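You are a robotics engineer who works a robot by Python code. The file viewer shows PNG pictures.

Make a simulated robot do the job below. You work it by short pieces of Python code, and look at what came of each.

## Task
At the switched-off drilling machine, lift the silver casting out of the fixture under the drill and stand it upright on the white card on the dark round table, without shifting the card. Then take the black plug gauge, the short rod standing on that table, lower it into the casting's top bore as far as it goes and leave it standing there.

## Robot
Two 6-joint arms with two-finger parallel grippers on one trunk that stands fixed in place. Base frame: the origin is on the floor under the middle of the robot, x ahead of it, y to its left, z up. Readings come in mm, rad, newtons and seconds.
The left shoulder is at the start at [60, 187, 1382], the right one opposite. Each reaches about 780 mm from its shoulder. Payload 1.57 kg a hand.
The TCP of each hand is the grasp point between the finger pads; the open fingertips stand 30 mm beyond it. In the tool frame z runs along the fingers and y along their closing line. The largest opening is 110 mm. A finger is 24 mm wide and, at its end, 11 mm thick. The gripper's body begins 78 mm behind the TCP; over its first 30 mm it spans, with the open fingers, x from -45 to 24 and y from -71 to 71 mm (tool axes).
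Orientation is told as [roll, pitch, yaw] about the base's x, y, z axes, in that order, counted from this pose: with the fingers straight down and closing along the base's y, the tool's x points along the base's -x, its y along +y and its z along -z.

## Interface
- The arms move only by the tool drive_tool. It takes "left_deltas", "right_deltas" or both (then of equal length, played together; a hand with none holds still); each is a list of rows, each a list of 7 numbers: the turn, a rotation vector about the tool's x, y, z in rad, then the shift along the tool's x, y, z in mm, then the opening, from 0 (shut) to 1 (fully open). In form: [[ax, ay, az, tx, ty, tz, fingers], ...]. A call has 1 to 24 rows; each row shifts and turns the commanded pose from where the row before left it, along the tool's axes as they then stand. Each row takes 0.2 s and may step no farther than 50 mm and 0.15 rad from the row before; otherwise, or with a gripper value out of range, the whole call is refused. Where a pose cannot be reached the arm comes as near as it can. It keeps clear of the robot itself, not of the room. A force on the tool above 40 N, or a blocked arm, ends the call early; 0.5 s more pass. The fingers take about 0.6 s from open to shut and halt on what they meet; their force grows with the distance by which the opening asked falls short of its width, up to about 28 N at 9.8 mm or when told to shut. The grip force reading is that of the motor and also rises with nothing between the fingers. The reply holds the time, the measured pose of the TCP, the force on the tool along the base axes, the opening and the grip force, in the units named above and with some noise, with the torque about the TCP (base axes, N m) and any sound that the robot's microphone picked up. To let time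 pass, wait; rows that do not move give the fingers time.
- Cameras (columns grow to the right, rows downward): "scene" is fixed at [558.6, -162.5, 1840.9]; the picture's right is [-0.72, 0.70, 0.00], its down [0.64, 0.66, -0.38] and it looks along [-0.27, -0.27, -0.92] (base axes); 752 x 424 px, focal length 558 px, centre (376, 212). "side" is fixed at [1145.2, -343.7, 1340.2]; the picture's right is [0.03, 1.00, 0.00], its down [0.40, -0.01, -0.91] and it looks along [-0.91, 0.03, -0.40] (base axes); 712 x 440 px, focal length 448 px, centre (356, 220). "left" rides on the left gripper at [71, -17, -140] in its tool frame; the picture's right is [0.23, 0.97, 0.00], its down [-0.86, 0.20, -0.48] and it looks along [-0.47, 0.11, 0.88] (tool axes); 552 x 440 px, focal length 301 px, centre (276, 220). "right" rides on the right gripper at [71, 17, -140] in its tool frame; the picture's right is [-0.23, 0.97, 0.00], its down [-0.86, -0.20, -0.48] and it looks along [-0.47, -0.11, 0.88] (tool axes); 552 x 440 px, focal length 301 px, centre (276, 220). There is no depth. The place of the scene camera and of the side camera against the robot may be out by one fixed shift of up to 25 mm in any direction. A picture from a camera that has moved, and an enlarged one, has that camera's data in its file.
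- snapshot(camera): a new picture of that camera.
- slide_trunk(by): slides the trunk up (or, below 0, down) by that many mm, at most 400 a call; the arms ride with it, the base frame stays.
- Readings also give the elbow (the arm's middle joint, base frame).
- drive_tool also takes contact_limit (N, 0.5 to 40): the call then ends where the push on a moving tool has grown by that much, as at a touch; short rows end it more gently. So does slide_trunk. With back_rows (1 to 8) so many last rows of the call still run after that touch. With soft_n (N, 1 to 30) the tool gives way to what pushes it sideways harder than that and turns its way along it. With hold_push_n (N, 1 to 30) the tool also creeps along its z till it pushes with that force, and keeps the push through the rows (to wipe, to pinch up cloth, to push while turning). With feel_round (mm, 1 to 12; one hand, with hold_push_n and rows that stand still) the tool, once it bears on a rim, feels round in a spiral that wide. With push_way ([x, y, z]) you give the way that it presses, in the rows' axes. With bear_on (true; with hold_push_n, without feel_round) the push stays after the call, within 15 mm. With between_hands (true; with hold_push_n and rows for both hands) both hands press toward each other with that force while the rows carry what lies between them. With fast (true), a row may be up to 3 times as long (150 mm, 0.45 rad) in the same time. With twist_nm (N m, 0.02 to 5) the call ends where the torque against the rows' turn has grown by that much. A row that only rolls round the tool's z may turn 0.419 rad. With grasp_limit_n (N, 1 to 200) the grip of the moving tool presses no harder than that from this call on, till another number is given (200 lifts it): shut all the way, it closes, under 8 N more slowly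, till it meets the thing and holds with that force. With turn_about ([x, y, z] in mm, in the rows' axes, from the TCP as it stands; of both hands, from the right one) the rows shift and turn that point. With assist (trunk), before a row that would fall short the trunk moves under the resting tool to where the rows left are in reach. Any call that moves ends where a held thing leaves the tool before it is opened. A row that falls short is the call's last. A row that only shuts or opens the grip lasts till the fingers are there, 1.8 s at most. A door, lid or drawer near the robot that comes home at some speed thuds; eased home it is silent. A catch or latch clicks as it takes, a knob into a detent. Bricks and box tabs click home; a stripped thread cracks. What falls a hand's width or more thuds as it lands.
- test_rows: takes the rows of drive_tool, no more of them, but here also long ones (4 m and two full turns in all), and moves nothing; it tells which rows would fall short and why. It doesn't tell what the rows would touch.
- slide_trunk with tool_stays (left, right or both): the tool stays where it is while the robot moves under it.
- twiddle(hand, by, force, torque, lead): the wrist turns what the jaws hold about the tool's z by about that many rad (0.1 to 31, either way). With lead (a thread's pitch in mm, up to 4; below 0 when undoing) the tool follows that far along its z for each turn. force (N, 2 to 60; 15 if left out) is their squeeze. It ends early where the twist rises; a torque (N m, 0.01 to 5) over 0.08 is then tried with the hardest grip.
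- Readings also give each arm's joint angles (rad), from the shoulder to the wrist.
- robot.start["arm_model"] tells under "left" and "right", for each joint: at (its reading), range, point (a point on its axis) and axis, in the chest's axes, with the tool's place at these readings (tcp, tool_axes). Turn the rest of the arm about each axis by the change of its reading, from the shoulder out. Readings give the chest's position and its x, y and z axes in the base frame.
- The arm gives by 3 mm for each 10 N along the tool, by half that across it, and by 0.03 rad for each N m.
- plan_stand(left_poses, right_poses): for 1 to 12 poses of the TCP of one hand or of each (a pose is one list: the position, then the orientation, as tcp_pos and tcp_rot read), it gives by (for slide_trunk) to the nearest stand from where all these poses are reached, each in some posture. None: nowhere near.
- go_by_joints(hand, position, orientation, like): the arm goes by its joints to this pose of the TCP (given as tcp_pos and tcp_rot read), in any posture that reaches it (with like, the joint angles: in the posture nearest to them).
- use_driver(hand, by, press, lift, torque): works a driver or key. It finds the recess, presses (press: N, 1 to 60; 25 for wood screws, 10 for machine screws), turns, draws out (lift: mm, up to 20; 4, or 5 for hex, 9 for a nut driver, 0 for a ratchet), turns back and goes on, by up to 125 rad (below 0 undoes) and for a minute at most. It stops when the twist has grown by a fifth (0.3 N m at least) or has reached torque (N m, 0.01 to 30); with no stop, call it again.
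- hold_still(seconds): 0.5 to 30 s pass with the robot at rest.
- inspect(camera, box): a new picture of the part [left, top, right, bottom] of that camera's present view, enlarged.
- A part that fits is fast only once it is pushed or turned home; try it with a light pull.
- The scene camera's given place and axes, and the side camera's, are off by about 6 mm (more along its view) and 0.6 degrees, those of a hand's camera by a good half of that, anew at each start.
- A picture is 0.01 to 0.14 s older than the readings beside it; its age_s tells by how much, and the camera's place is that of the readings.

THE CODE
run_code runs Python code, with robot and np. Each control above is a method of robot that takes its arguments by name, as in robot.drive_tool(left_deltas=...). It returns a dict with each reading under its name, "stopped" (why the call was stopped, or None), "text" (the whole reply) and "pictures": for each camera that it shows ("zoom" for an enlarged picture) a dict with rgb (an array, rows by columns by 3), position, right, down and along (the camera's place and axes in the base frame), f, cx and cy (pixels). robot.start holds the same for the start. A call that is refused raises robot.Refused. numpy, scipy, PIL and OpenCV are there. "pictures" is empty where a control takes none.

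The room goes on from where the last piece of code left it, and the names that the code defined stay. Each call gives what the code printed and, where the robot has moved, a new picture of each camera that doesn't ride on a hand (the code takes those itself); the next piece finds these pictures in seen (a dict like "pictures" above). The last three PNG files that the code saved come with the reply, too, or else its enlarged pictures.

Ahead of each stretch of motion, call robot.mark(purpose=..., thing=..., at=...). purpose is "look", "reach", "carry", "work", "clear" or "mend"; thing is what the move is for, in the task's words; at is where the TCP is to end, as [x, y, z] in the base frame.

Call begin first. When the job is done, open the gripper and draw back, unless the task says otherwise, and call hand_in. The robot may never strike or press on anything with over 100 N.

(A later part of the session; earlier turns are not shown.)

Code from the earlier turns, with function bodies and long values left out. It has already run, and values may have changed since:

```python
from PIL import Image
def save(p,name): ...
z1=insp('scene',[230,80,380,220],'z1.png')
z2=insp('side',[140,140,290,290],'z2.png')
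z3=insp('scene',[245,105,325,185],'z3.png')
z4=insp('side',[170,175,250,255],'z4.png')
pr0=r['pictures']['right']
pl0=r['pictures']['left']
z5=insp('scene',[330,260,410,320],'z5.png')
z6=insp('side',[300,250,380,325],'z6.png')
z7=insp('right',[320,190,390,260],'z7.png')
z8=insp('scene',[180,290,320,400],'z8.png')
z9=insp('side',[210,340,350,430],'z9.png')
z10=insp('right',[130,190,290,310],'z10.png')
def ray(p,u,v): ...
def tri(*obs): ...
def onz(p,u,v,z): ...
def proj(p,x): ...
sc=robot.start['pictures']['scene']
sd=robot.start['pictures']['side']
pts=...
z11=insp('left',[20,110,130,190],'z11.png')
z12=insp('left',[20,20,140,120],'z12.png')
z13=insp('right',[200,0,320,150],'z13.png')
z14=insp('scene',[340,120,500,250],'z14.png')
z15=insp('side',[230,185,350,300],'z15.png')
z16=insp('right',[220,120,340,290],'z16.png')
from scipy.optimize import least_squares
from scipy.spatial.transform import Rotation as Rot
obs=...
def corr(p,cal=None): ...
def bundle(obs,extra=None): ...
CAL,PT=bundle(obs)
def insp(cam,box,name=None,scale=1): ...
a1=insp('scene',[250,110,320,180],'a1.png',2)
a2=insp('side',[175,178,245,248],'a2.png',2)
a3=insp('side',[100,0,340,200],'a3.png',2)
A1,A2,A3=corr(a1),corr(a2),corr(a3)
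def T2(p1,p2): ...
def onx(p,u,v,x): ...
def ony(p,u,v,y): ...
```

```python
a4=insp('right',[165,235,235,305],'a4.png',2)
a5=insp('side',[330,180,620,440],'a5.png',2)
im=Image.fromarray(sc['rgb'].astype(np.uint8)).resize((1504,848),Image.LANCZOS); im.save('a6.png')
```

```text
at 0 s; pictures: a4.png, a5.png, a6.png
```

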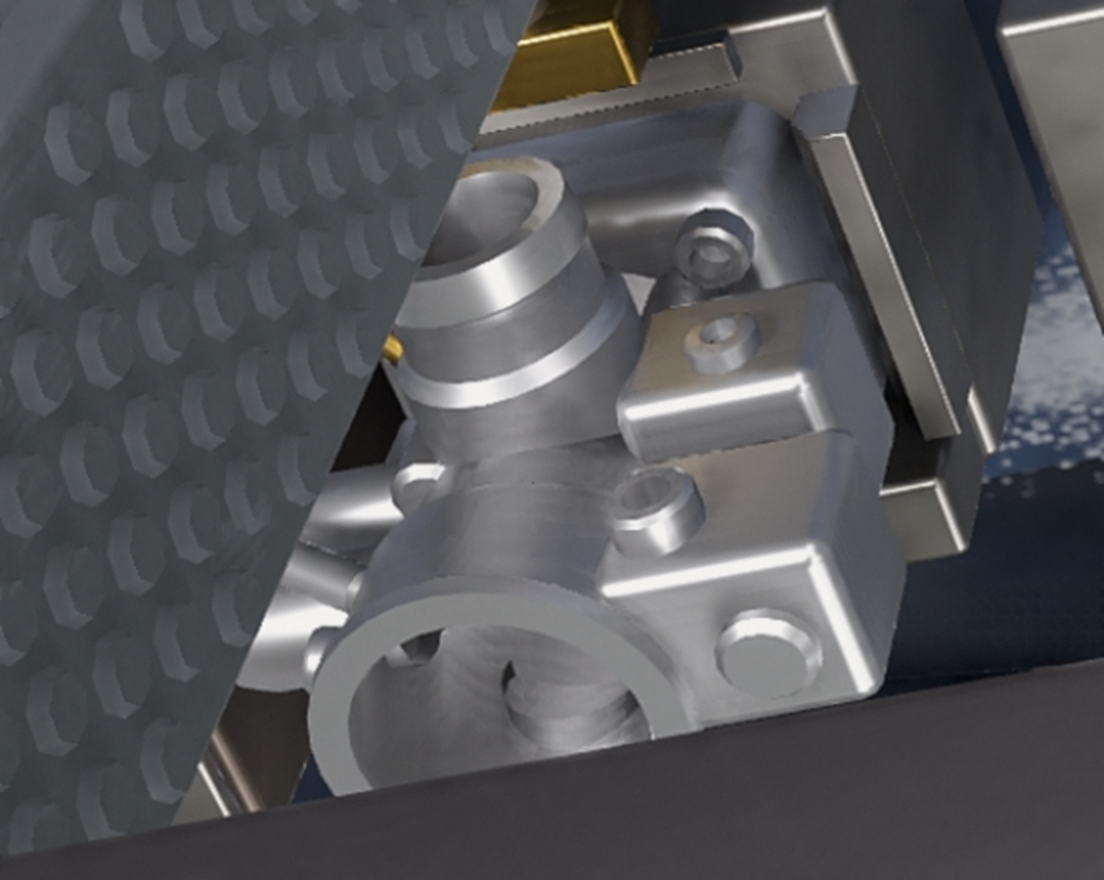

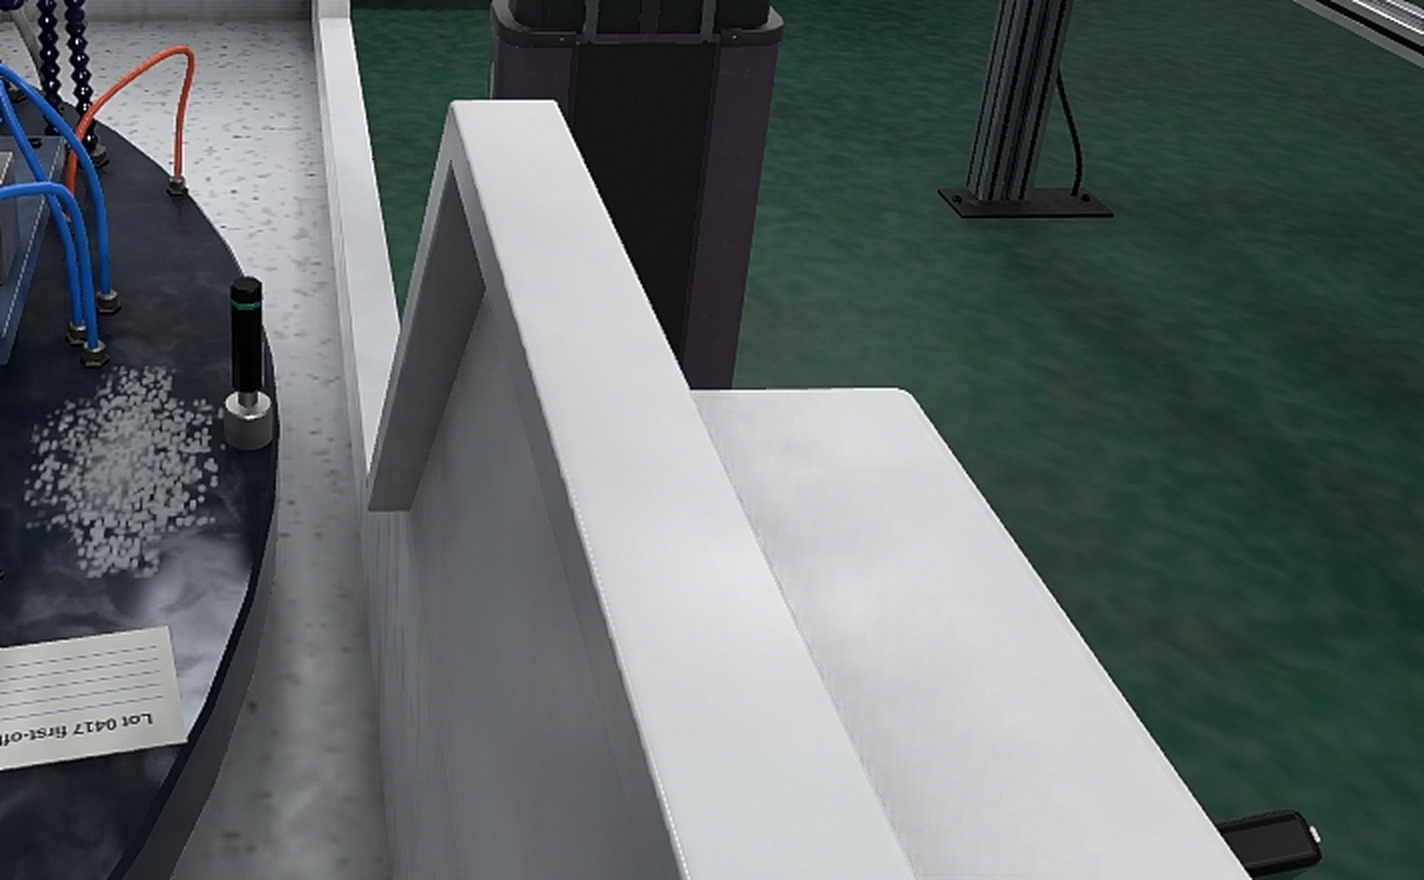

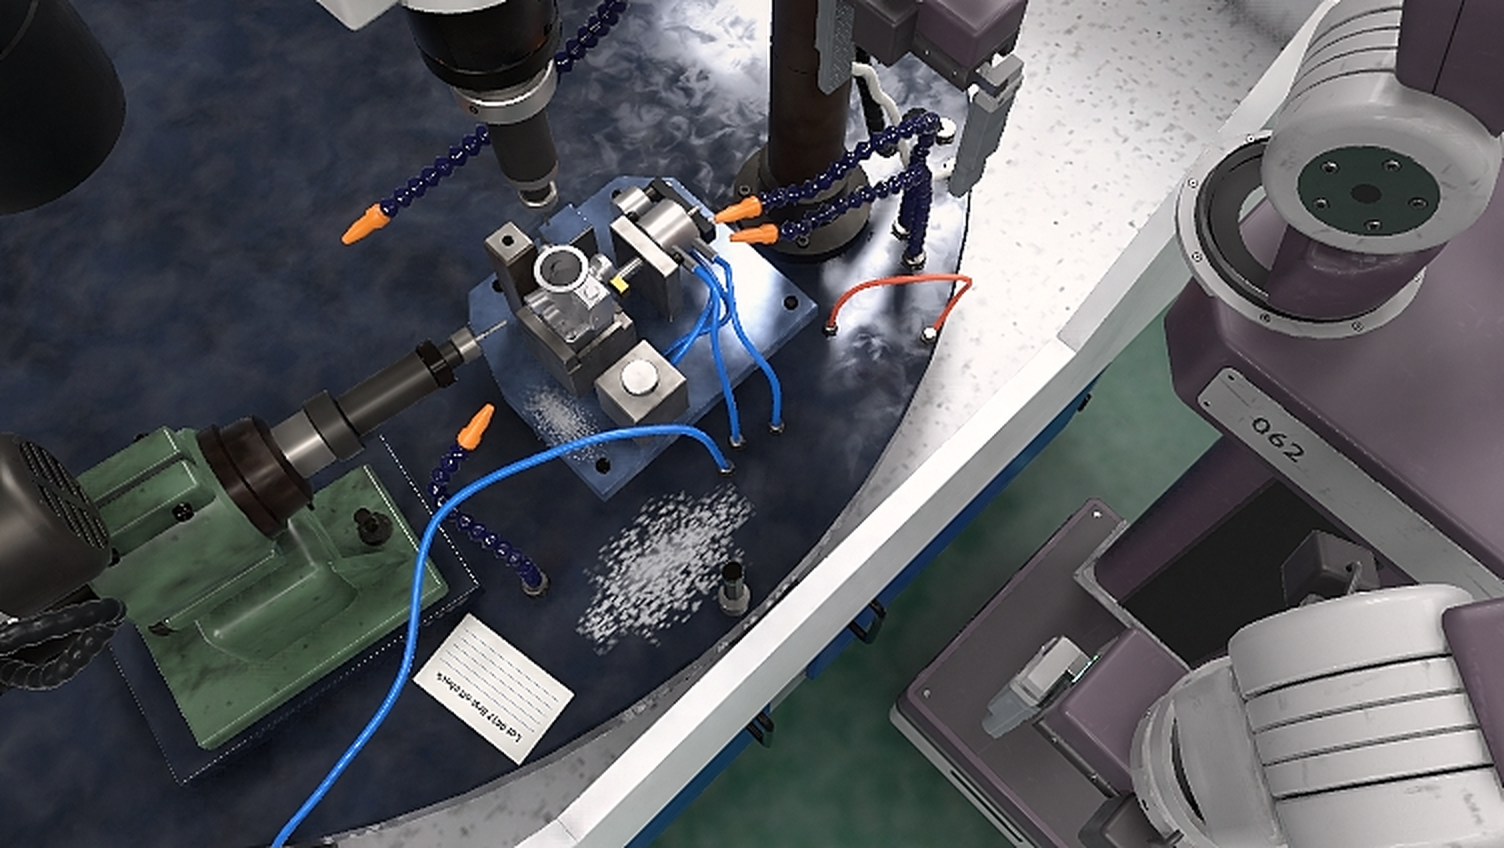

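```python
A4,A5,SC,SD,PR0,PL0=corr(a4),corr(a5),corr(sc),corr(sd),corr(pr0),corr(pl0)
print('wall bend',*tri((A5,370/2,511/2),(SC,557/2,818/2)))
print('wall top corner',ony(A5,452/2,101/2,-300))
for u,v in [(1058,339),(1076,352),(800,575),(700,668),(850,600)]: print('wall',onz(SC,u/2,v/2,900),ony(SC,u/2,v/2,-300))
# wall inner top edge from scene and left cam (lines along x)
def plane_line(p1,uv1,p2,uv2):
    o1,d1=ray(p1,*uv1);o2,d2=ray(p2,*uv2)
    t=np.linalg.solve(np.array([d1[1:],-d2[1:]]).T,(o2-o1)[1:]);return o1+t[0]*d1,o2+t[1]*d2
print('inner edge',plane_line(SC,(1058/2,339/2),corr(z12),(431,130)))
print('inner edge',plane_line(A5,(345/2,280/2),corr(z12),(431,130)))
# block details
print('blk -x+y',*tri((A4,815/2,555/2),(A1,990/2,437/2)))
print('blk +x+y',*tri((A4,873/2,688/2),(A1,870/2,532/2)))
print('small boss up face',onx(A4,648/2,495/2,311),'base',onx(A4,700/2,515/2,315),onx(A4,660/2,556/2,315))
print('lower blk edge',onz(A4,803/2,383/2,1033),onz(A4,625/2,412/2,1033))
print('small boss low',onx(A4,715/2,332/2,308))
print('big boss top',onz(A4,490/2,270/2,1036),onz(A4,490/2,270/2,1040))
print('brass',*tri((A4,612/2,22/2),(A1,1110/2,403/2)),*tri((A4,637/2,80/2),(A1,1065/2,435/2)))
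# blue hose: match by epipolar
import cv2
from scipy.interpolate import interp1d
hs=np.array([(727,465),(712,442),(690,430),(650,430),(600,438),(550,455),(500,475),(460,497),(435,525),(421,565),(414,620),(407,670),(388,708),(350,757),(310,803),(280,843)])/2
hd=np.array([(292,280),(290,255),(286,241),(277,236),(262,238),(243,249),(226,265),(215,280),(214,290),(219,305),(232,326),(244,347),(250,368),(249,390),(246,415),(245,438)],float)
t=np.r_[0,np.cumsum(np.linalg.norm(np.diff(hd,axis=0),axis=1))];hdd=interp1d(t,hd,axis=0)(np.linspace(0,t[-1],400))
HOSE=[]
for u,v in hs:
    rs=[tri((SC,u,v),(SD,*q)) for q in hdd]; e=np.array([r[1][0] for r in rs])
    loc=[i for i in range(len(e)) if e[i]<3 and e[i]==e[max(0,i-15):i+15].min()]
    print((u,v),[(rs[i][0].round().tolist(),round(e[i],1)) for i in loc])
for k in ['nozzle1','nozzle2','nozzle3','nozzle4','gauge head top']: print(k,*tri(*[(corr(p),u,v) for p,u,v in pts[k]]))
Z6=corr(z6)
for nm,(u,v) in dict(hl=(303,300),hr=(386,300),bl=(303,345),br=(386,345),handl=(315,170),handr=(370,170),hb=(343,258),top=(341,81)).items(): print(nm,onx(Z6,u,v,383))
```

```text
wall bend [ 616.5 -294.1  951.6] [2.1 2.1]
wall top corner [ 873.6 -300.  1243.2]
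wall [  -2.6 -299.1  900. ] [  -5.9 -300.   894.3]
wall [  -4.1 -278.3  900. ] [-101.5 -300.   733.5]
wall [ 338.  -308.7  900. ] [ 350.  -300.   953.8]
wall [ 455.8 -311.1  900. ] [ 462.5 -300.   967.3]
wall [ 322.9 -262.9  900. ] [ 244.6 -300.   573.7]
inner edge (array([  45. , -286.7,  981.7]), array([ 371.8, -286.7,  981.7]))
inner edge (array([ 444.5, -293.6,  966.5]), array([ 373.2, -293.6,  966.5]))
blk -x+y [ 316.6 -555.6 1058.6] [0.2 0.2]
blk +x+y [ 337.3 -556.1 1057.6] [0.6 0.6]
small boss up face [ 311.  -574.8 1049.3] base [ 315.  -570.  1049.4] [ 315.  -573.5 1055.6]
lower blk edge [ 311.3 -559.4 1033. ] [ 310.5 -581.  1033. ]
small boss low [ 308.  -570.8 1023.9]
big boss top [ 286.  -587.7 1036. ] [ 283.6 -585.7 1040. ]
brass [ 281.1 -581.   993.2] [0.2 0.2] [ 289.5 -580.9  993.9] [0.5 0.5]
(np.float64(363.5), np.float64(232.5)) [([298.0, -444.0, 845.0], np.float64(1.2))]
(np.float64(356.0), np.float64(221.0)) [([312.0, -446.0, 922.0], np.float64(0.1)), ([194.0, -591.0, 462.0], np.float64(0.1))]
(np.float64(345.0), np.float64(215.0)) [([327.0, -456.0, 958.0], np.float64(0.2)), ([236.0, -580.0, 594.0], np.float64(0.0))]
(np.float64(325.0), np.float64(215.0)) [([356.0, -474.0, 977.0], np.float64(0.1)), ([293.0, -578.0, 692.0], np.float64(0.1))]
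(np.float64(300.0), np.float64(219.0)) [([393.0, -495.0, 985.0], np.float64(0.2)), ([356.0, -574.0, 781.0], np.float64(0.2))]
(np.float64(275.0), np.float64(227.5)) [([433.0, -510.0, 991.0], np.float64(0.1)), ([414.0, -567.0, 852.0], np.float64(0.2))]
(np.float64(250.0), np.float64(237.5)) [([474.0, -526.0, 986.0], np.float64(0.1)), ([467.0, -557.0, 915.0], np.float64(0.1))]
(np.float64(230.0), np.float64(248.5)) [([509.0, -538.0, 978.0], np.float64(0.0))]
(np.float64(217.5), np.float64(262.5)) [([539.0, -522.0, 1005.0], np.float64(0.0)), ([538.0, -536.0, 973.0], np.float64(0.1))]
(np.float64(210.5), np.float64(282.5)) [([566.0, -484.0, 1052.0], np.float64(0.1)), ([568.0, -521.0, 963.0], np.float64(0.1))]
(np.float64(207.0), np.float64(310.0)) [([593.0, -441.0, 1089.0], np.float64(0.1)), ([600.0, -495.0, 947.0], np.float64(0.1))]
(np.float64(203.5), np.float64(335.0)) [([616.0, -414.0, 1099.0], np.float64(0.0)), ([631.0, -473.0, 928.0], np.float64(0.1))]
(np.float64(194.0), np.float64(354.0)) [([640.0, -403.0, 1097.0], np.float64(0.1)), ([662.0, -463.0, 917.0], np.float64(0.0))]
(np.float64(175.0), np.float64(378.5)) [([677.0, -396.0, 1095.0], np.float64(0.0)), ([711.0, -461.0, 894.0], np.float64(0.1))]
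(np.float64(155.0), np.float64(401.5)) [([713.0, -391.0, 1095.0], np.float64(0.2)), ([754.0, -452.0, 905.0], np.float64(0.9))]
(np.float64(140.0), np.float64(421.5)) []
nozzle1 [ 204.9 -549.8 1052. ] [0.5 0.5 0.6]
nozzle2 [ 201.5 -535.7 1035.1] [0.5 0.6 0.5]
nozzle3 [ 447.  -557.3 1032.3] [0.3 0.3]
nozzle4 [ 446.7 -711.1 1103.6] [0.8 0.8]
gauge head top [ 382.9 -345.4  849.3] [0.6 0.5 0.3]
hl [ 383.  -359.8  846. ]
hr [ 383.  -331.6  845.6]
bl [ 383.  -360.1  827.8]
br [ 383.  -331.7  827.3]
handl [ 383.  -354.9  897.1]
handr [ 383.  -336.6  896.9]
hb [ 383.  -346.   862.6]
top [ 383.  -345.8  930.7]
at 0 s; pictures: none, as the robot has not moved
```

```python
for P in [(566,-484,1052),(593,-441,1089),(616,-414,1099),(640,-403,1097),(677,-396,1095),(568,-521,963),(600,-495,947),(631,-473,928),(662,-463,917),(711,-461,894)]:
    print(P,proj(PL0,P))
b1=insp('left',[0,100,140,250],'b1.png',2)
b2=insp('side',[170,220,350,440],'b2.png',2)
b3=insp('scene',[390,0,752,424],'b3.png',2)
```

```text
(566, -484, 1052) [-60.6 172.8]
(593, -441, 1089) [-45.7 209.7]
(616, -414, 1099) [-25.4 233. ]
(640, -403, 1097) [-10.9 248.7]
(677, -396, 1095) [  1.3 270.2]
(568, -521, 963) [-30.8 149.5]
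(600, -495, 947) [ -0.8 168.7]
(631, -473, 928) [ 24.3 184.1]
(662, -463, 917) [ 36.9 198. ]
(711, -461, 894) [ 49.3 215. ]
at 0 s; pictures: b1.png, b2.png, b3.png
```

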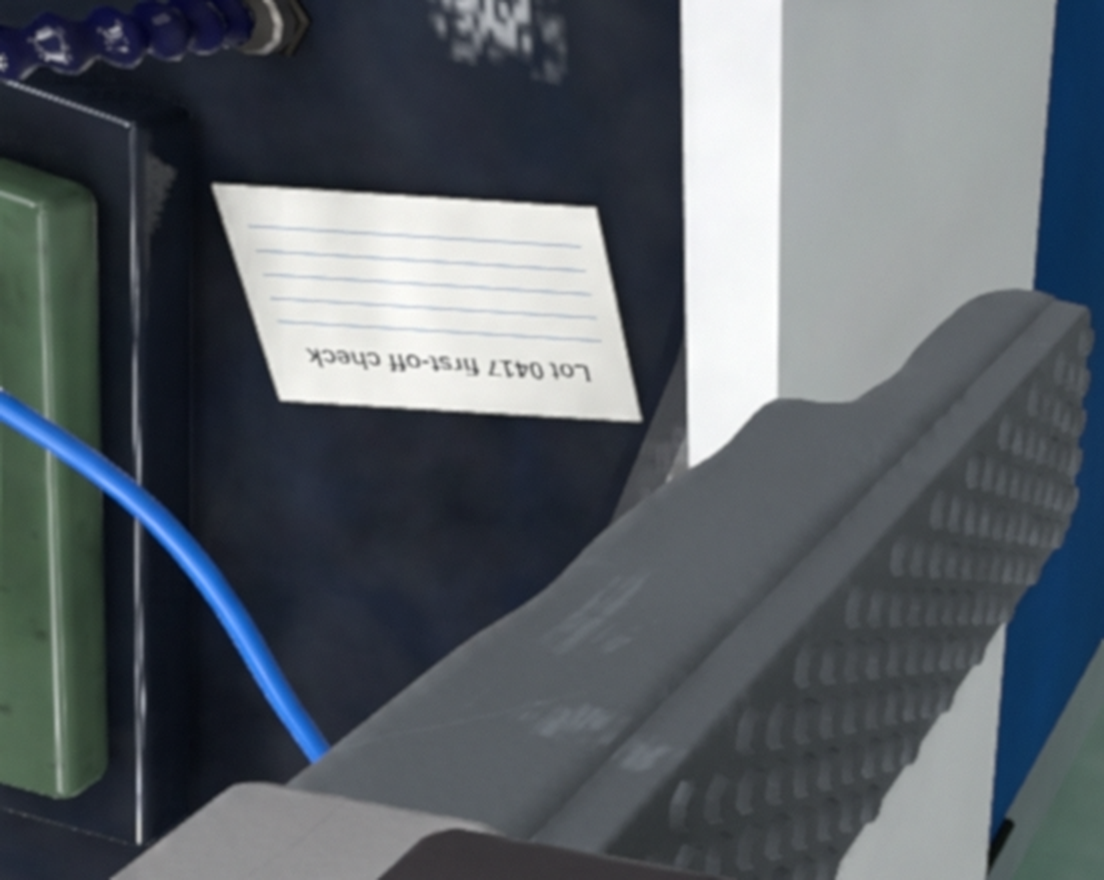

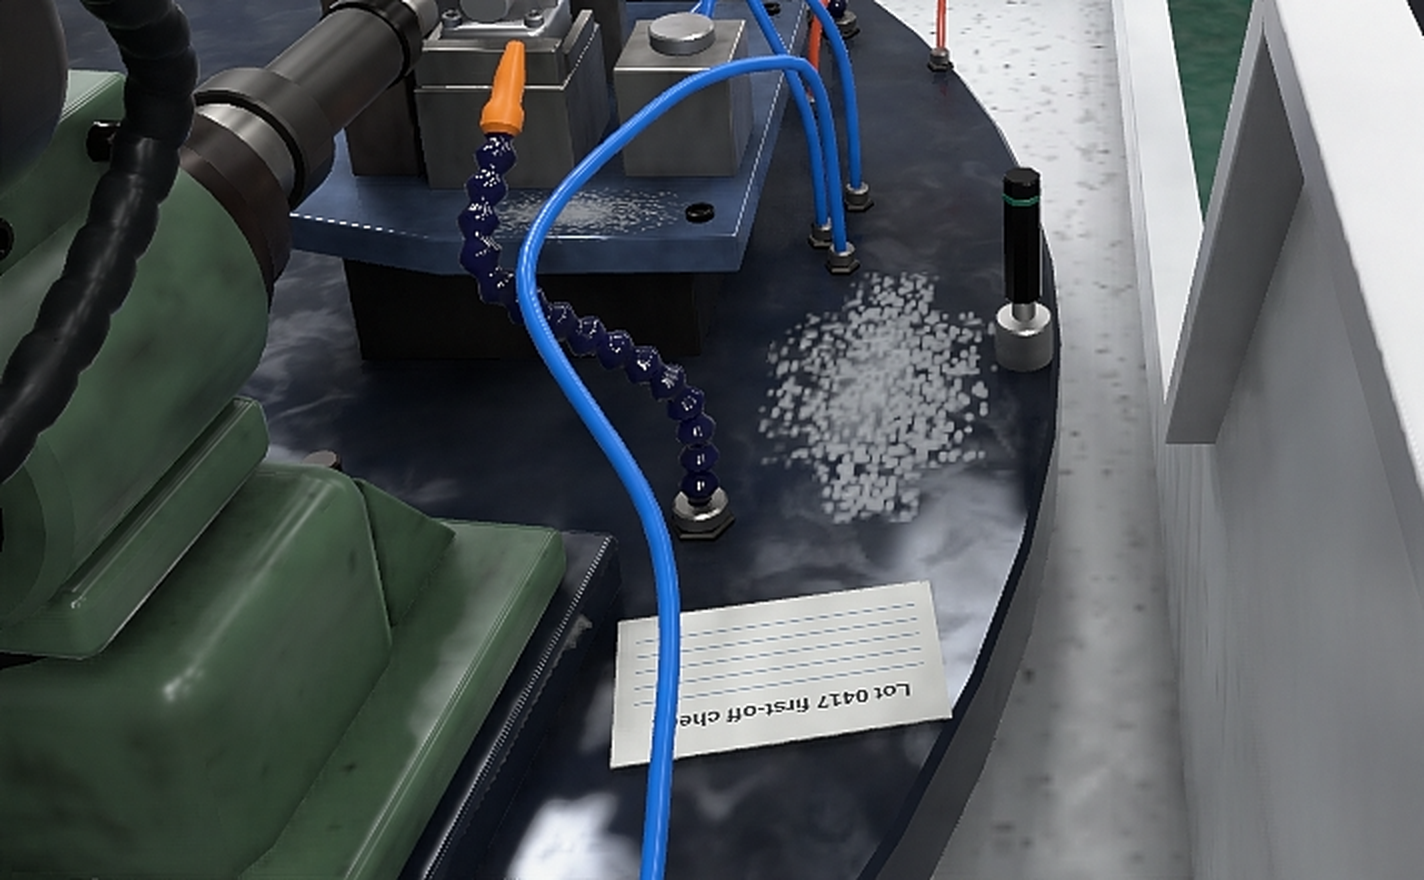

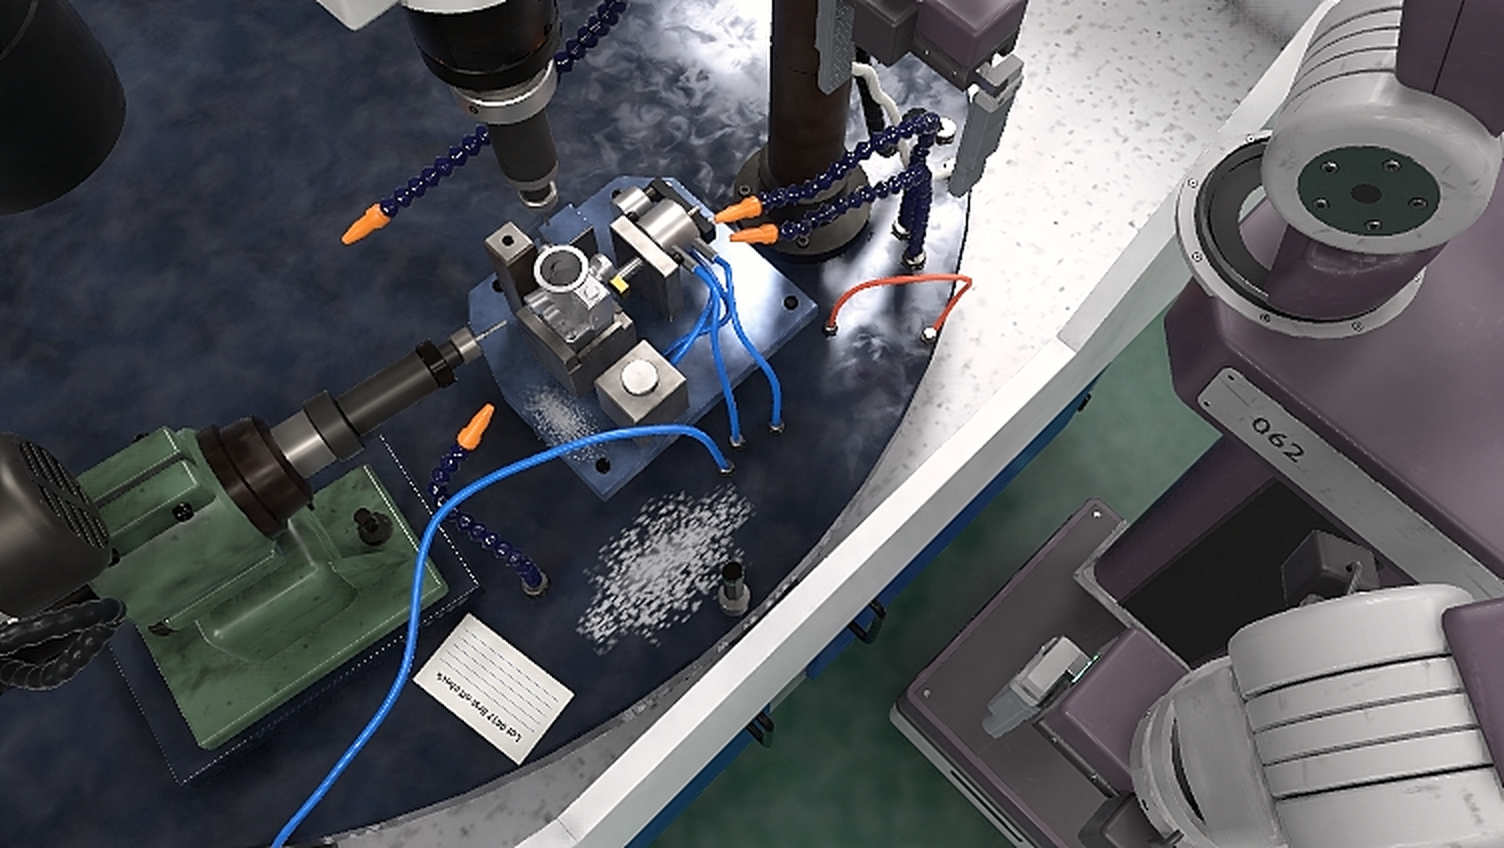

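```python
np.set_printoptions(precision=2,suppress=True,linewidth=170)
R0=np.diag([-1.,1,-1])
def Rof(e): return Rot.from_euler('xyz',e).as_matrix()@R0
def Eof(R): return Rot.from_matrix(R@R0).as_euler('xyz')
def Rt(psi,th):
    p,t=np.radians([psi,th]);z=np.array([np.sin(t)*np.cos(p),np.sin(t)*np.sin(p),-np.cos(t)]);y=np.array([-np.sin(p),np.cos(p),0])
    return np.stack([np.cross(y,z),y,z],1)
AM=robot.start['arm_model']['right']
CH=np.array(robot.start['chest position']);CA=np.array(robot.start['chest axes']).T
def fk(q,dz=0):
    R=np.eye(3);t=np.zeros(3);P=[]
    for i in range(7):
        p=np.array(AM['point'][i]);P.append(CA@(R@p+t)+CH+[0,0,dz])
        Ri=Rot.from_rotvec(np.array(AM['axis'][i])*(q[i]-AM['at'][i])).as_matrix()
        t=R@(p-Ri@p)+t;R=R@Ri
    return CA@(R@np.array(AM['tcp'])+t)+CH+[0,0,dz],CA@R@np.array(AM['tool_axes']).T,P
RG=np.array(AM['range']);IDX=[0,1,3,4,5,6]
def ik(p,R,q0,dz=0):
    def f(x):
        q=np.zeros(7);q[IDX]=x;a,B,_=fk(q,dz);return np.r_[a-p,200*Rot.from_matrix(B@R.T).as_rotvec()]
    s=least_squares(f,np.clip(np.array(q0)[IDX],RG[IDX,0]+1e-4,RG[IDX,1]-1e-4),bounds=(RG[IDX,0],RG[IDX,1]))
    q=np.zeros(7);q[IDX]=s.x;return q,np.linalg.norm(s.fun)
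q0=np.array(robot.start['right_joint angles'])
C=np.array([331.4,-596.9,1062.]);D=np.array([591,-428,1062-973.4+828.4]);G=np.array([383,-346,912.])
for dz in [0,-60,-120]:
  for th in [45,50]:
    print('dz',dz,'th',th)
    q=q0.copy();q[5]=-.5;q[6]=0
    for nm,c,psi,t,back in [('pre',C,-72,th,90),('pick',C,-72,th,17),('lift',C+[0,0,32],-72,th,17),('out',C+[30,110,50],-55,th,17),('mid',C+[150,160,40],-25,th,17),('above',D+[0,0,110],0,th,17),('place',D,0,th,17),('gauge',G,-5,30,0),('ins hi',np.array([591,-428,1020]),-15,30,0),('ins',np.array([591,-428,975]),-15,30,0)]:
        R=Rt(psi,t);q,e=ik(c-back*R[:,2],R,q,dz);print('  ',nm,q,round(e,1))
```

```text
dz 0 th 45
   pre [ 0.75  0.84  0.    2.29  0.51 -0.77 -0.01] 0.0
   pick [ 0.83  1.06  0.    2.01  0.46 -0.71 -0.05] 0.0
   lift [ 0.83  0.94  0.    2.06  0.49 -0.66 -0.09] 0.0
   out [ 0.65  0.83  0.    2.39  0.28 -0.87  0.03] 0.0
   mid [ 0.6   0.91  0.    2.12 -0.18 -0.67  0.03] 0.0
   above [ 0.61  1.31  0.    1.39 -1.07 -0.48  0.56] 0.0
   place [ 0.61  1.71  0.    0.96 -1.12 -0.47  0.62] 0.0
   gauge [ 0.64  1.48  0.    1.94 -0.38 -0.77 -0.21] 0.0
   ins hi [ 0.47  1.35  0.    1.15  0.68  0.16 -0.86] 0.0
   ins [ 0.47  1.5   0.    1.    0.71  0.16 -0.89] 0.0
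dz 0 th 50
   pre [ 0.72  0.92  0.    2.33  0.5  -0.96  0.06] 0.1
   pick [ 0.81  1.11  0.    2.03  0.45 -0.87 -0.  ] 0.0
   lift [ 0.81  0.99  0.    2.1   0.47 -0.82 -0.03] 0.0
   out [ 0.63  0.87  0.    2.4   0.3  -0.96  0.05] 8.1
   mid [ 0.6   0.96  0.    2.16 -0.17 -0.85  0.01] 0.0
   above [ 0.63  1.34  0.    1.42 -0.93 -0.6   0.4 ] 0.0
   place [ 0.63  1.75  0.    0.97 -0.99 -0.57  0.47] 0.0
   gauge [ 0.64  1.48  0.    1.94 -0.38 -0.77 -0.21] 0.0
   ins hi [ 0.47  1.35  0.    1.15  0.68  0.16 -0.86] 0.0
   ins [ 0.47  1.5   0.    1.    0.71  0.16 -0.89] 0.0
dz -60 th 45
   pre [ 0.75  0.61  0.    2.34  0.63 -0.62 -0.16] 0.0
   pick [ 0.83  0.85  0.    2.1   0.53 -0.61 -0.14] 0.0
   lift [ 0.83  0.74  0.    2.13  0.6  -0.54 -0.22] 0.0
   out [ 0.65  0.58  0.    2.45  0.35 -0.68 -0.05] 0.0
   mid [ 0.6   0.7   0.    2.18 -0.23 -0.52  0.08] 0.0
   above [ 0.61  1.12  0.    1.52 -1.17 -0.45  0.68] 0.0
   place [ 0.61  1.48  0.    1.24 -1.04 -0.49  0.53] 0.0
   gauge [ 0.64  1.27  0.    2.13 -0.39 -0.76 -0.2 ] 0.0
   ins hi [ 0.47  1.17  0.    1.27  0.52  0.21 -0.69] 0.0
   ins [ 0.47  1.3   0.    1.19  0.65  0.17 -0.82] 0.0
dz -60 th 50
   pre [ 0.72  0.67  0.    2.4   0.57 -0.81 -0.05] 0.0
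   pick [ 0.81  0.89  0.    2.14  0.49 -0.77 -0.07] 0.0
   lift [ 0.81  0.78  0.    2.18  0.53 -0.71 -0.12] 0.0
   out [ 0.63  0.64  0.    2.5   0.33 -0.87  0.  ] 0.0
   mid [ 0.6   0.74  0.    2.24 -0.2  -0.71  0.04] 0.0
   above [ 0.63  1.15  0.    1.56 -0.99 -0.57  0.48] 0.0
   place [ 0.63  1.51  0.    1.26 -0.92 -0.6   0.39] 0.0
   gauge [ 0.64  1.27  0.    2.13 -0.39 -0.76 -0.2 ] 0.0
   ins hi [ 0.47  1.17  0.    1.27  0.52  0.21 -0.69] 0.0
   ins [ 0.47  1.3   0.    1.19  0.65  0.17 -0.82] 0.0
dz -120 th 45
   pre [ 0.75  0.39  0.    2.33  0.88 -0.46 -0.46] 0.0
   pick [ 0.83  0.65  0.    2.14  0.68 -0.48 -0.32] 0.0
   lift [ 0.83  0.55  0.    2.14  0.83 -0.41 -0.48] 0.0
   out [ 0.65  0.34  0.    2.44  0.5  -0.46 -0.24] 0.0
   mid [ 0.6   0.5   0.    2.18 -0.34 -0.34  0.21] 0.0
   above [ 0.61  0.96  0.    1.58 -1.38 -0.42  0.9 ] 0.0
   place [ 0.61  1.28  0.    1.42 -1.08 -0.48  0.57] 0.0
   gauge [ 0.64  1.05  0.    2.28 -0.42 -0.69 -0.15] 0.0
   ins hi [ 0.47  1.02  0.    1.33  0.36  0.3  -0.53] 0.0
   ins [ 0.47  1.13  0.    1.29  0.48  0.23 -0.65] 0.0
dz -120 th 50
   pre [ 0.72  0.43  0.    2.42  0.72 -0.64 -0.25] 0.0
   pick [ 0.81  0.68  0.    2.19  0.58 -0.64 -0.19] 0.0
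   lift [ 0.81  0.57  0.    2.2   0.67 -0.56 -0.29] 0.0
   out [ 0.63  0.38  0.    2.51  0.42 -0.64 -0.13] 0.0
   mid [ 0.6   0.52  0.    2.26 -0.26 -0.52  0.12] 0.0
   above [ 0.63  0.97  0.    1.64 -1.13 -0.52  0.63] 0.0
   place [ 0.63  1.31  0.    1.45 -0.94 -0.59  0.41] 0.0
   gauge [ 0.64  1.05  0.    2.28 -0.42 -0.69 -0.15] 0.0
   ins hi [ 0.47  1.02  0.    1.33  0.36  0.3  -0.53] 0.0
   ins [ 0.47  1.13  0.    1.29  0.48  0.23 -0.65] 0.0
at 0 s; pictures: none, as the robot has not moved
```

```python
print('column base',onz(SC,401,97,850),onz(PR0,135,55,850))
def bez(P,n=200):
    P=np.array(P,float);t=np.linspace(0,1,n)[:,None];from math import comb
    m=len(P)-1;return sum(comb(m,i)*t**i*(1-t)**(m-i)*P[i] for i in range(m+1))
def sample(path,n,ramp=(.3,.3),wr=3.5):
    # path columns: x y z psi theta opening
    d=np.diff(path,axis=0);s=np.r_[0,np.cumsum(np.sqrt((d[:,:3]**2).sum(1)+wr**2*(d[:,3:5]**2).sum(1))+1e-9)]
    t=np.linspace(0,1,1001);v=np.sin(np.pi/2*np.minimum(1,np.minimum((t+1e-3)/ramp[0],(1.001-t)/ramp[1])));c=np.cumsum(v);c=(c-c[0])/(c[-1]-c[0])
    return interp1d(s/s[-1],path,axis=0)(np.clip(np.interp(np.arange(1,n+1)/n,t,c),0,1))
CMD={'p':np.array(robot.start['right_tcp_pos'],float),'R':Rof(robot.start['right_tcp_rot'])}
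def mkrows(W):
    p,R=CMD['p'].copy(),CMD['R'].copy();rows=[]
    for w in W:
        R2=Rt(w[3],w[4]);rows.append([float(a) for a in np.r_[Rot.from_matrix(R.T@R2).as_rotvec(),R.T@(np.array(w[:3])-p),w[5]]]);p,R=np.array(w[:3],float),R2
    return rows
def show(r):
    R=Rof(r['right_tcp_rot']);z=R[:,2]
    print('t',r['time_s'],'stopped',r['stopped'],'pos',r['right_tcp_pos'],'psi/th',np.degrees([np.arctan2(z[1],z[0]),np.arccos(-z[2])]),'y_z',round(R[2,1],4),'F',r['right_force'],'T',r['right_ft_torque'],'gap',r['right_finger_gap'],'grip',r['right_grip_force'],'q',r['right_joint angles'],'chest',r['chest position'],{k:v for k,v in r.items() if 'sound' in k})
def go(W,**kw):
    global LAST
    r=robot.drive_tool(right_deltas=mkrows(W),**kw);LAST=r
    if r['stopped']: CMD['p'],CMD['R']=np.array(r['right_tcp_pos'],float),Rof(r['right_tcp_rot'])
    else: CMD['p'],CMD['R']=np.array(W[-1][:3],float),Rt(*W[-1][3:5])
    show(r);return r
def check(W,q=None):
    rows=np.array(mkrows(W));print('max step',np.linalg.norm(rows[:,3:6],axis=1).max(),np.linalg.norm(rows[:,:3],axis=1).max())
    q=np.array(LAST['right_joint angles']) if q is None else q
    for w in W:
        R=Rt(w[3],w[4]);q,e=ik(np.array(w[:3]),R,q,LAST['chest position'][2]-CH[2]);print(np.round(w,1),q,round(e,1),'cam',(w[:3]+R@[71,17,-140]).round())
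    print(robot.test_rows(right_deltas=rows.tolist())['text'])
LAST=robot.start
PSI,TH=-72,46;zt=Rt(PSI,TH)[:,2]
pre=C-75*zt
W=sample(bez([[*CMD['p'],0,0,1],[215,-435,1235,-30,17,.8],[*(pre-70*zt),-66,42,.6],[*pre,PSI,TH,.6]]),15,(.25,.3))
check(W)
```

```text
column base [  28.91 -608.1   850.  ] [  16.99 -632.87  850.  ]
max step 23.451945977738312 0.13684694747793333
[ 145.1 -433.3 1245.9   -1.5    0.9    1. ] [ 1.25  0.14  0.    2.31  0.02  0.69 -1.24] 0.0 cam [  72. -414. 1385.]
[ 155.2 -434.2 1243.7   -5.6    3.2    1. ] [ 1.25  0.14  0.    2.31  0.08  0.66 -1.22] 0.0 cam [  78. -410. 1379.]
[ 169.6 -436.6 1239.4  -11.6    6.8    0.9] [ 1.25  0.15  0.    2.33  0.18  0.61 -1.19] 0.0 cam [  88. -403. 1370.]
[ 185.8 -440.9 1233.1  -18.3   10.8    0.9] [ 1.24  0.17  0.    2.36  0.31  0.52 -1.18] 0.0 cam [ 100. -395. 1357.]
[ 201.8 -446.5 1225.5  -24.9   15.     0.8] [ 1.22  0.19  0.    2.39  0.48  0.41 -1.21] 0.0 cam [ 114. -387. 1342.]
[ 217.5 -453.4 1216.7  -31.5   19.1    0.8] [ 1.19  0.22  0.    2.44  0.76  0.29 -1.35] 0.0 cam [ 130. -380. 1326.]
[ 232.7 -461.4 1206.9  -37.8   23.2    0.8] [ 1.15  0.27  0.    2.47  1.37  0.19 -1.82] 0.0 cam [ 148. -374. 1308.]
[ 247.6 -470.6 1196.   -44.    27.2    0.7] [ 1.09  0.33  0.    2.5   2.35  0.21 -2.65] 0.0 cam [ 168. -370. 1288.]
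[ 261.9 -480.9 1184.1  -50.1   31.2    0.7] [ 1.03  0.41  0.    2.51  2.85  0.33 -3.  ] 2.2 cam [ 189. -368. 1267.]
[ 275.8 -492.4 1171.   -55.9   35.1    0.7] [ 1.05  0.5   0.    2.48  2.86  0.44 -2.95] 17.1 cam [ 212. -368. 1245.]
[ 289.  -505.4 1156.6  -61.4   38.8    0.6] [ 1.06  0.59  0.    2.43  2.86  0.53 -2.89] 32.7 cam [ 236. -372. 1221.]
[ 300.5 -519.3 1141.6  -66.2   42.1    0.6] [ 1.07  0.69  0.    2.37  2.86  0.6  -2.85] 46.9 cam [ 257. -378. 1198.]
[ 308.9 -532.3 1127.8  -69.7   44.4    0.6] [ 1.08  0.77  0.    2.3   2.86  0.64 -2.82] 57.1 cam [ 273. -387. 1178.]
[ 313.4 -541.9 1117.8  -71.5   45.7    0.6] [ 1.09  0.82  0.    2.25  2.86  0.66 -2.81] 62.2 cam [ 282. -395. 1165.]
[ 314.7 -545.6 1114.1  -72.    46.     0.6] [ 1.09  0.84  0.    2.24  2.86  0.66 -2.8 ] 63.5 cam [ 285. -398. 1160.]
right hand would fall short: row 10, 11, 12, 13, 14 (row 10: joint 4, 6 at its end (1 is at the shoulder); short by 23.0 mm and 0.122 rad; another posture of the arm reaches the last pose; with assist the robot looks for a place from which the rows are in reach)
at 0 s; pictures: scene, side
```

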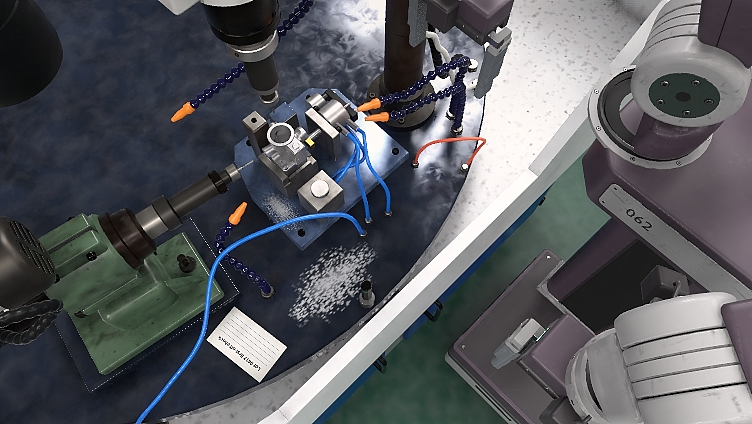

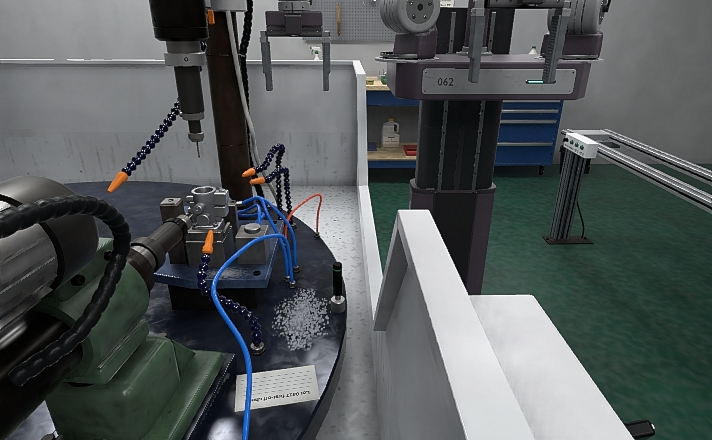

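```python
qpre,e=ik(pre,Rt(PSI,TH),[.76,.86,0,2.27,.5,-.78,0]);print(qpre,e)
for s in np.linspace(0,1,11):
    p,R,P=fk(q0+(qpre-q0)*s);print(round(s,1),p.round(),'tips',(p+R@[0,66,30]).round(),(p+R@[0,-66,30]).round(),'body',(p+R@[-45,-71,-78]).round(),(p+R@[-45,71,-78]).round(),'wrist',P[5].round(),'elbow',P[3].round())
```

```text
[ 0.77  0.9   0.    2.24  0.49 -0.8  -0.  ] 4.847284979118298e-12
0.0 [ 142. -431. 1247.] tips [ 142. -365. 1217.] [ 142. -497. 1216.] body [ 187. -502. 1324.] [ 187. -360. 1325.] wrist [ 142. -431. 1490.] elbow [  83. -254. 1661.]
0.1 [ 169. -451. 1229.] tips [ 179. -387. 1195.] [ 163. -518. 1203.] body [ 201. -521. 1313.] [ 218. -380. 1305.] wrist [ 157. -435. 1471.] elbow [  94. -272. 1655.]
0.2 [ 196. -469. 1212.] tips [ 215. -409. 1175.] [ 183. -536. 1189.] body [ 214. -537. 1302.] [ 249. -400. 1287.] wrist [ 171. -437. 1451.] elbow [ 106. -289. 1647.]
0.3 [ 220. -485. 1195.] tips [ 249. -430. 1157.] [ 200. -551. 1175.] body [ 224. -550. 1290.] [ 277. -419. 1271.] wrist [ 186. -436. 1431.] elbow [ 120. -305. 1637.]
0.4 [ 242. -499. 1180.] tips [ 280. -450. 1142.] [ 215. -563. 1162.] body [ 232. -559. 1277.] [ 302. -437. 1256.] wrist [ 200. -434. 1411.] elbow [ 135. -319. 1627.]
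0.5 [ 261. -511. 1166.] tips [ 307. -469. 1128.] [ 227. -572. 1148.] body [ 238. -564. 1265.] [ 324. -453. 1243.] wrist [ 214. -429. 1390.] elbow [ 151. -330. 1614.]
0.6 [ 278. -521. 1152.] tips [ 331. -488. 1116.] [ 237. -579. 1135.] body [ 241. -566. 1252.] [ 342. -468. 1231.] wrist [ 226. -423. 1368.] elbow [ 168. -340. 1601.]
0.7 [ 291. -530. 1140.] tips [ 350. -505. 1106.] [ 245. -584. 1123.] body [ 243. -564. 1238.] [ 356. -480. 1221.] wrist [ 237. -414. 1347.] elbow [ 185. -347. 1586.]
0.8 [ 302. -537. 1130.] tips [ 365. -521. 1099.] [ 251. -586. 1112.] body [ 243. -560. 1225.] [ 366. -490. 1212.] wrist [ 247. -404. 1325.] elbow [ 202. -352. 1570.]
0.9 [ 309. -542. 1121.] tips [ 377. -535. 1095.] [ 256. -587. 1102.] body [ 242. -553. 1213.] [ 372. -497. 1205.] wrist [ 255. -392. 1304.] elbow [ 220. -355. 1552.]
1.0 [ 315. -546. 1114.] tips [ 384. -546. 1093.] [ 259. -587. 1093.] body [ 240. -544. 1201.] [ 375. -500. 1201.] wrist [ 261. -379. 1283.] elbow [ 236. -356. 1534.]
at 0 s; pictures: none, as the robot has not moved
```

```python
for u,v in [(385,210),(435,172),(485,133),(562,66),(590,35),(615,8)]:
    o,d=ray(SC,u/2,v/2)
    print((u,v),[ (onz(SC,u/2,v/2,z).round().tolist(),(2*proj(A3,onz(SC,u/2,v/2,z))).round().tolist()) for z in (1150,1200,1250,1300,1350)])
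c1=insp('scene',[200,0,400,110],'c1.png',2)
c2=insp('side',[140,0,280,130],'c2.png',2)
```

```text
(385, 210) [([416.0, -677.0, 1150.0], [328.0, 697.0]), ([426.0, -640.0, 1200.0], [395.0, 568.0]), ([435.0, -602.0, 1250.0], [468.0, 428.0]), ([445.0, -565.0, 1300.0], [548.0, 276.0]), ([455.0, -527.0, 1350.0], [634.0, 111.0])]
(435, 172) [([369.0, -678.0, 1150.0], [376.0, 664.0]), ([382.0, -641.0, 1200.0], [439.0, 543.0]), ([395.0, -603.0, 1250.0], [506.0, 411.0]), ([408.0, -566.0, 1300.0], [580.0, 268.0]), ([421.0, -528.0, 1350.0], [661.0, 111.0])]
(485, 133) [([319.0, -680.0, 1150.0], [420.0, 633.0]), ([336.0, -642.0, 1200.0], [478.0, 519.0]), ([352.0, -605.0, 1250.0], [541.0, 396.0]), ([369.0, -567.0, 1300.0], [609.0, 260.0]), ([385.0, -529.0, 1350.0], [685.0, 111.0])]
(562, 66) [([235.0, -688.0, 1150.0], [473.0, 588.0]), ([258.0, -649.0, 1200.0], [524.0, 485.0]), ([280.0, -611.0, 1250.0], [581.0, 372.0]), ([303.0, -573.0, 1300.0], [643.0, 248.0]), ([326.0, -535.0, 1350.0], [711.0, 111.0])]
(590, 35) [([199.0, -696.0, 1150.0], [483.0, 571.0]), ([224.0, -657.0, 1200.0], [532.0, 472.0]), ([249.0, -618.0, 1250.0], [587.0, 363.0]), ([275.0, -579.0, 1300.0], [646.0, 244.0]), ([300.0, -541.0, 1350.0], [713.0, 110.0])]
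(615, 8) [([166.0, -703.0, 1150.0], [493.0, 557.0]), ([194.0, -663.0, 1200.0], [540.0, 461.0]), ([221.0, -624.0, 1250.0], [592.0, 356.0]), ([249.0, -585.0, 1300.0], [650.0, 240.0]), ([276.0, -546.0, 1350.0], [715.0, 110.0])]
at 0 s; pictures: c1.png, c2.png
```

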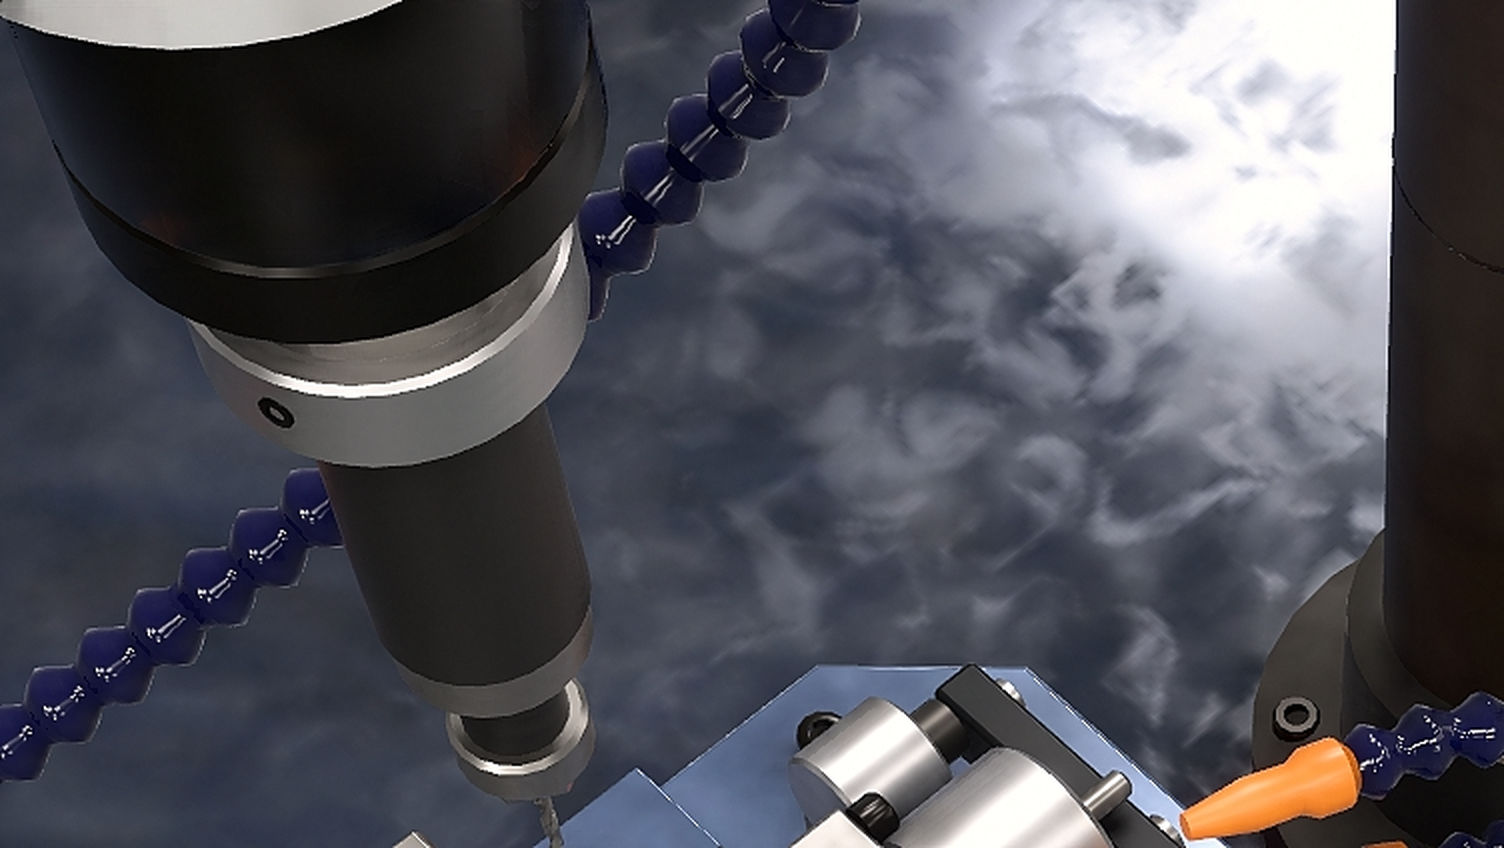

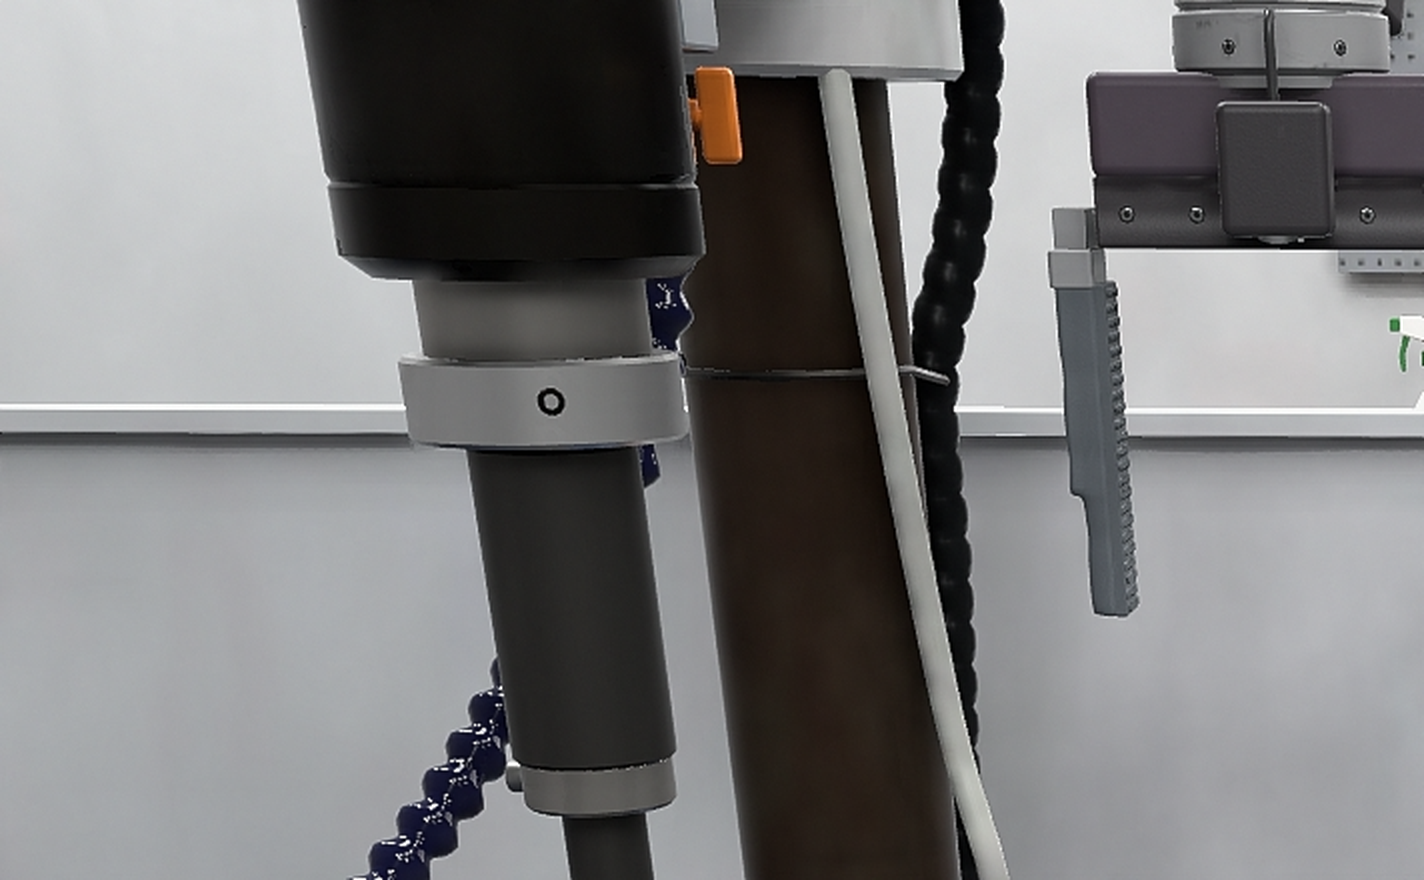

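```python
pre=C-115*zt
qpre,e=ik(pre,Rt(PSI,TH),qpre);print(pre,qpre,e)
robot.mark(purpose='reach',thing='silver casting',at=[float(a) for a in C-17*zt])
r=robot.go_by_joints(hand='right',position=pre.tolist(),orientation=Eof(Rt(PSI,TH)).tolist(),like=qpre.tolist())
LAST=r;CMD['p'],CMD['R']=pre.copy(),Rt(PSI,TH);show(r)
def snap(cam,name=None,scale=2):
    p=robot.snapshot(camera=cam)['pictures'][cam];p['cam']=cam
    if name:
        im=Image.fromarray(np.asarray(p['rgb']).astype(np.uint8));im.resize((im.width*scale,im.height*scale),Image.LANCZOS).save(name)
    return p
h1=snap('right','h1.png')
u,v=proj(corr(h1),[331.4,-596.9,1040]);print(u,v)
h2=insp('right',[int(u-70),int(v-60),int(u+70),int(v+52)],'h2.png',2)
```

```text
[ 305.84 -518.22 1141.89] [ 0.71  0.78  0.    2.38  0.54 -0.82  0.01] 2.1110962104148223e-13
t 2.2 stopped None pos [307.9, -518.7, 1141.0] psi/th [-72.14  46.12] y_z 0.0 F [0.3, 0.5, 0.3] T [0.0, 0.02, 0.04] gap 110.0 grip 0.1 q [0.705, 0.777, 0.0, 2.388, 0.539, -0.826, 0.017] chest [1.4, -1.2, 1382.7] {}
274.9040273894938 129.2217830092397
at 2 s; pictures: scene, side, h1.png, h2.png
```

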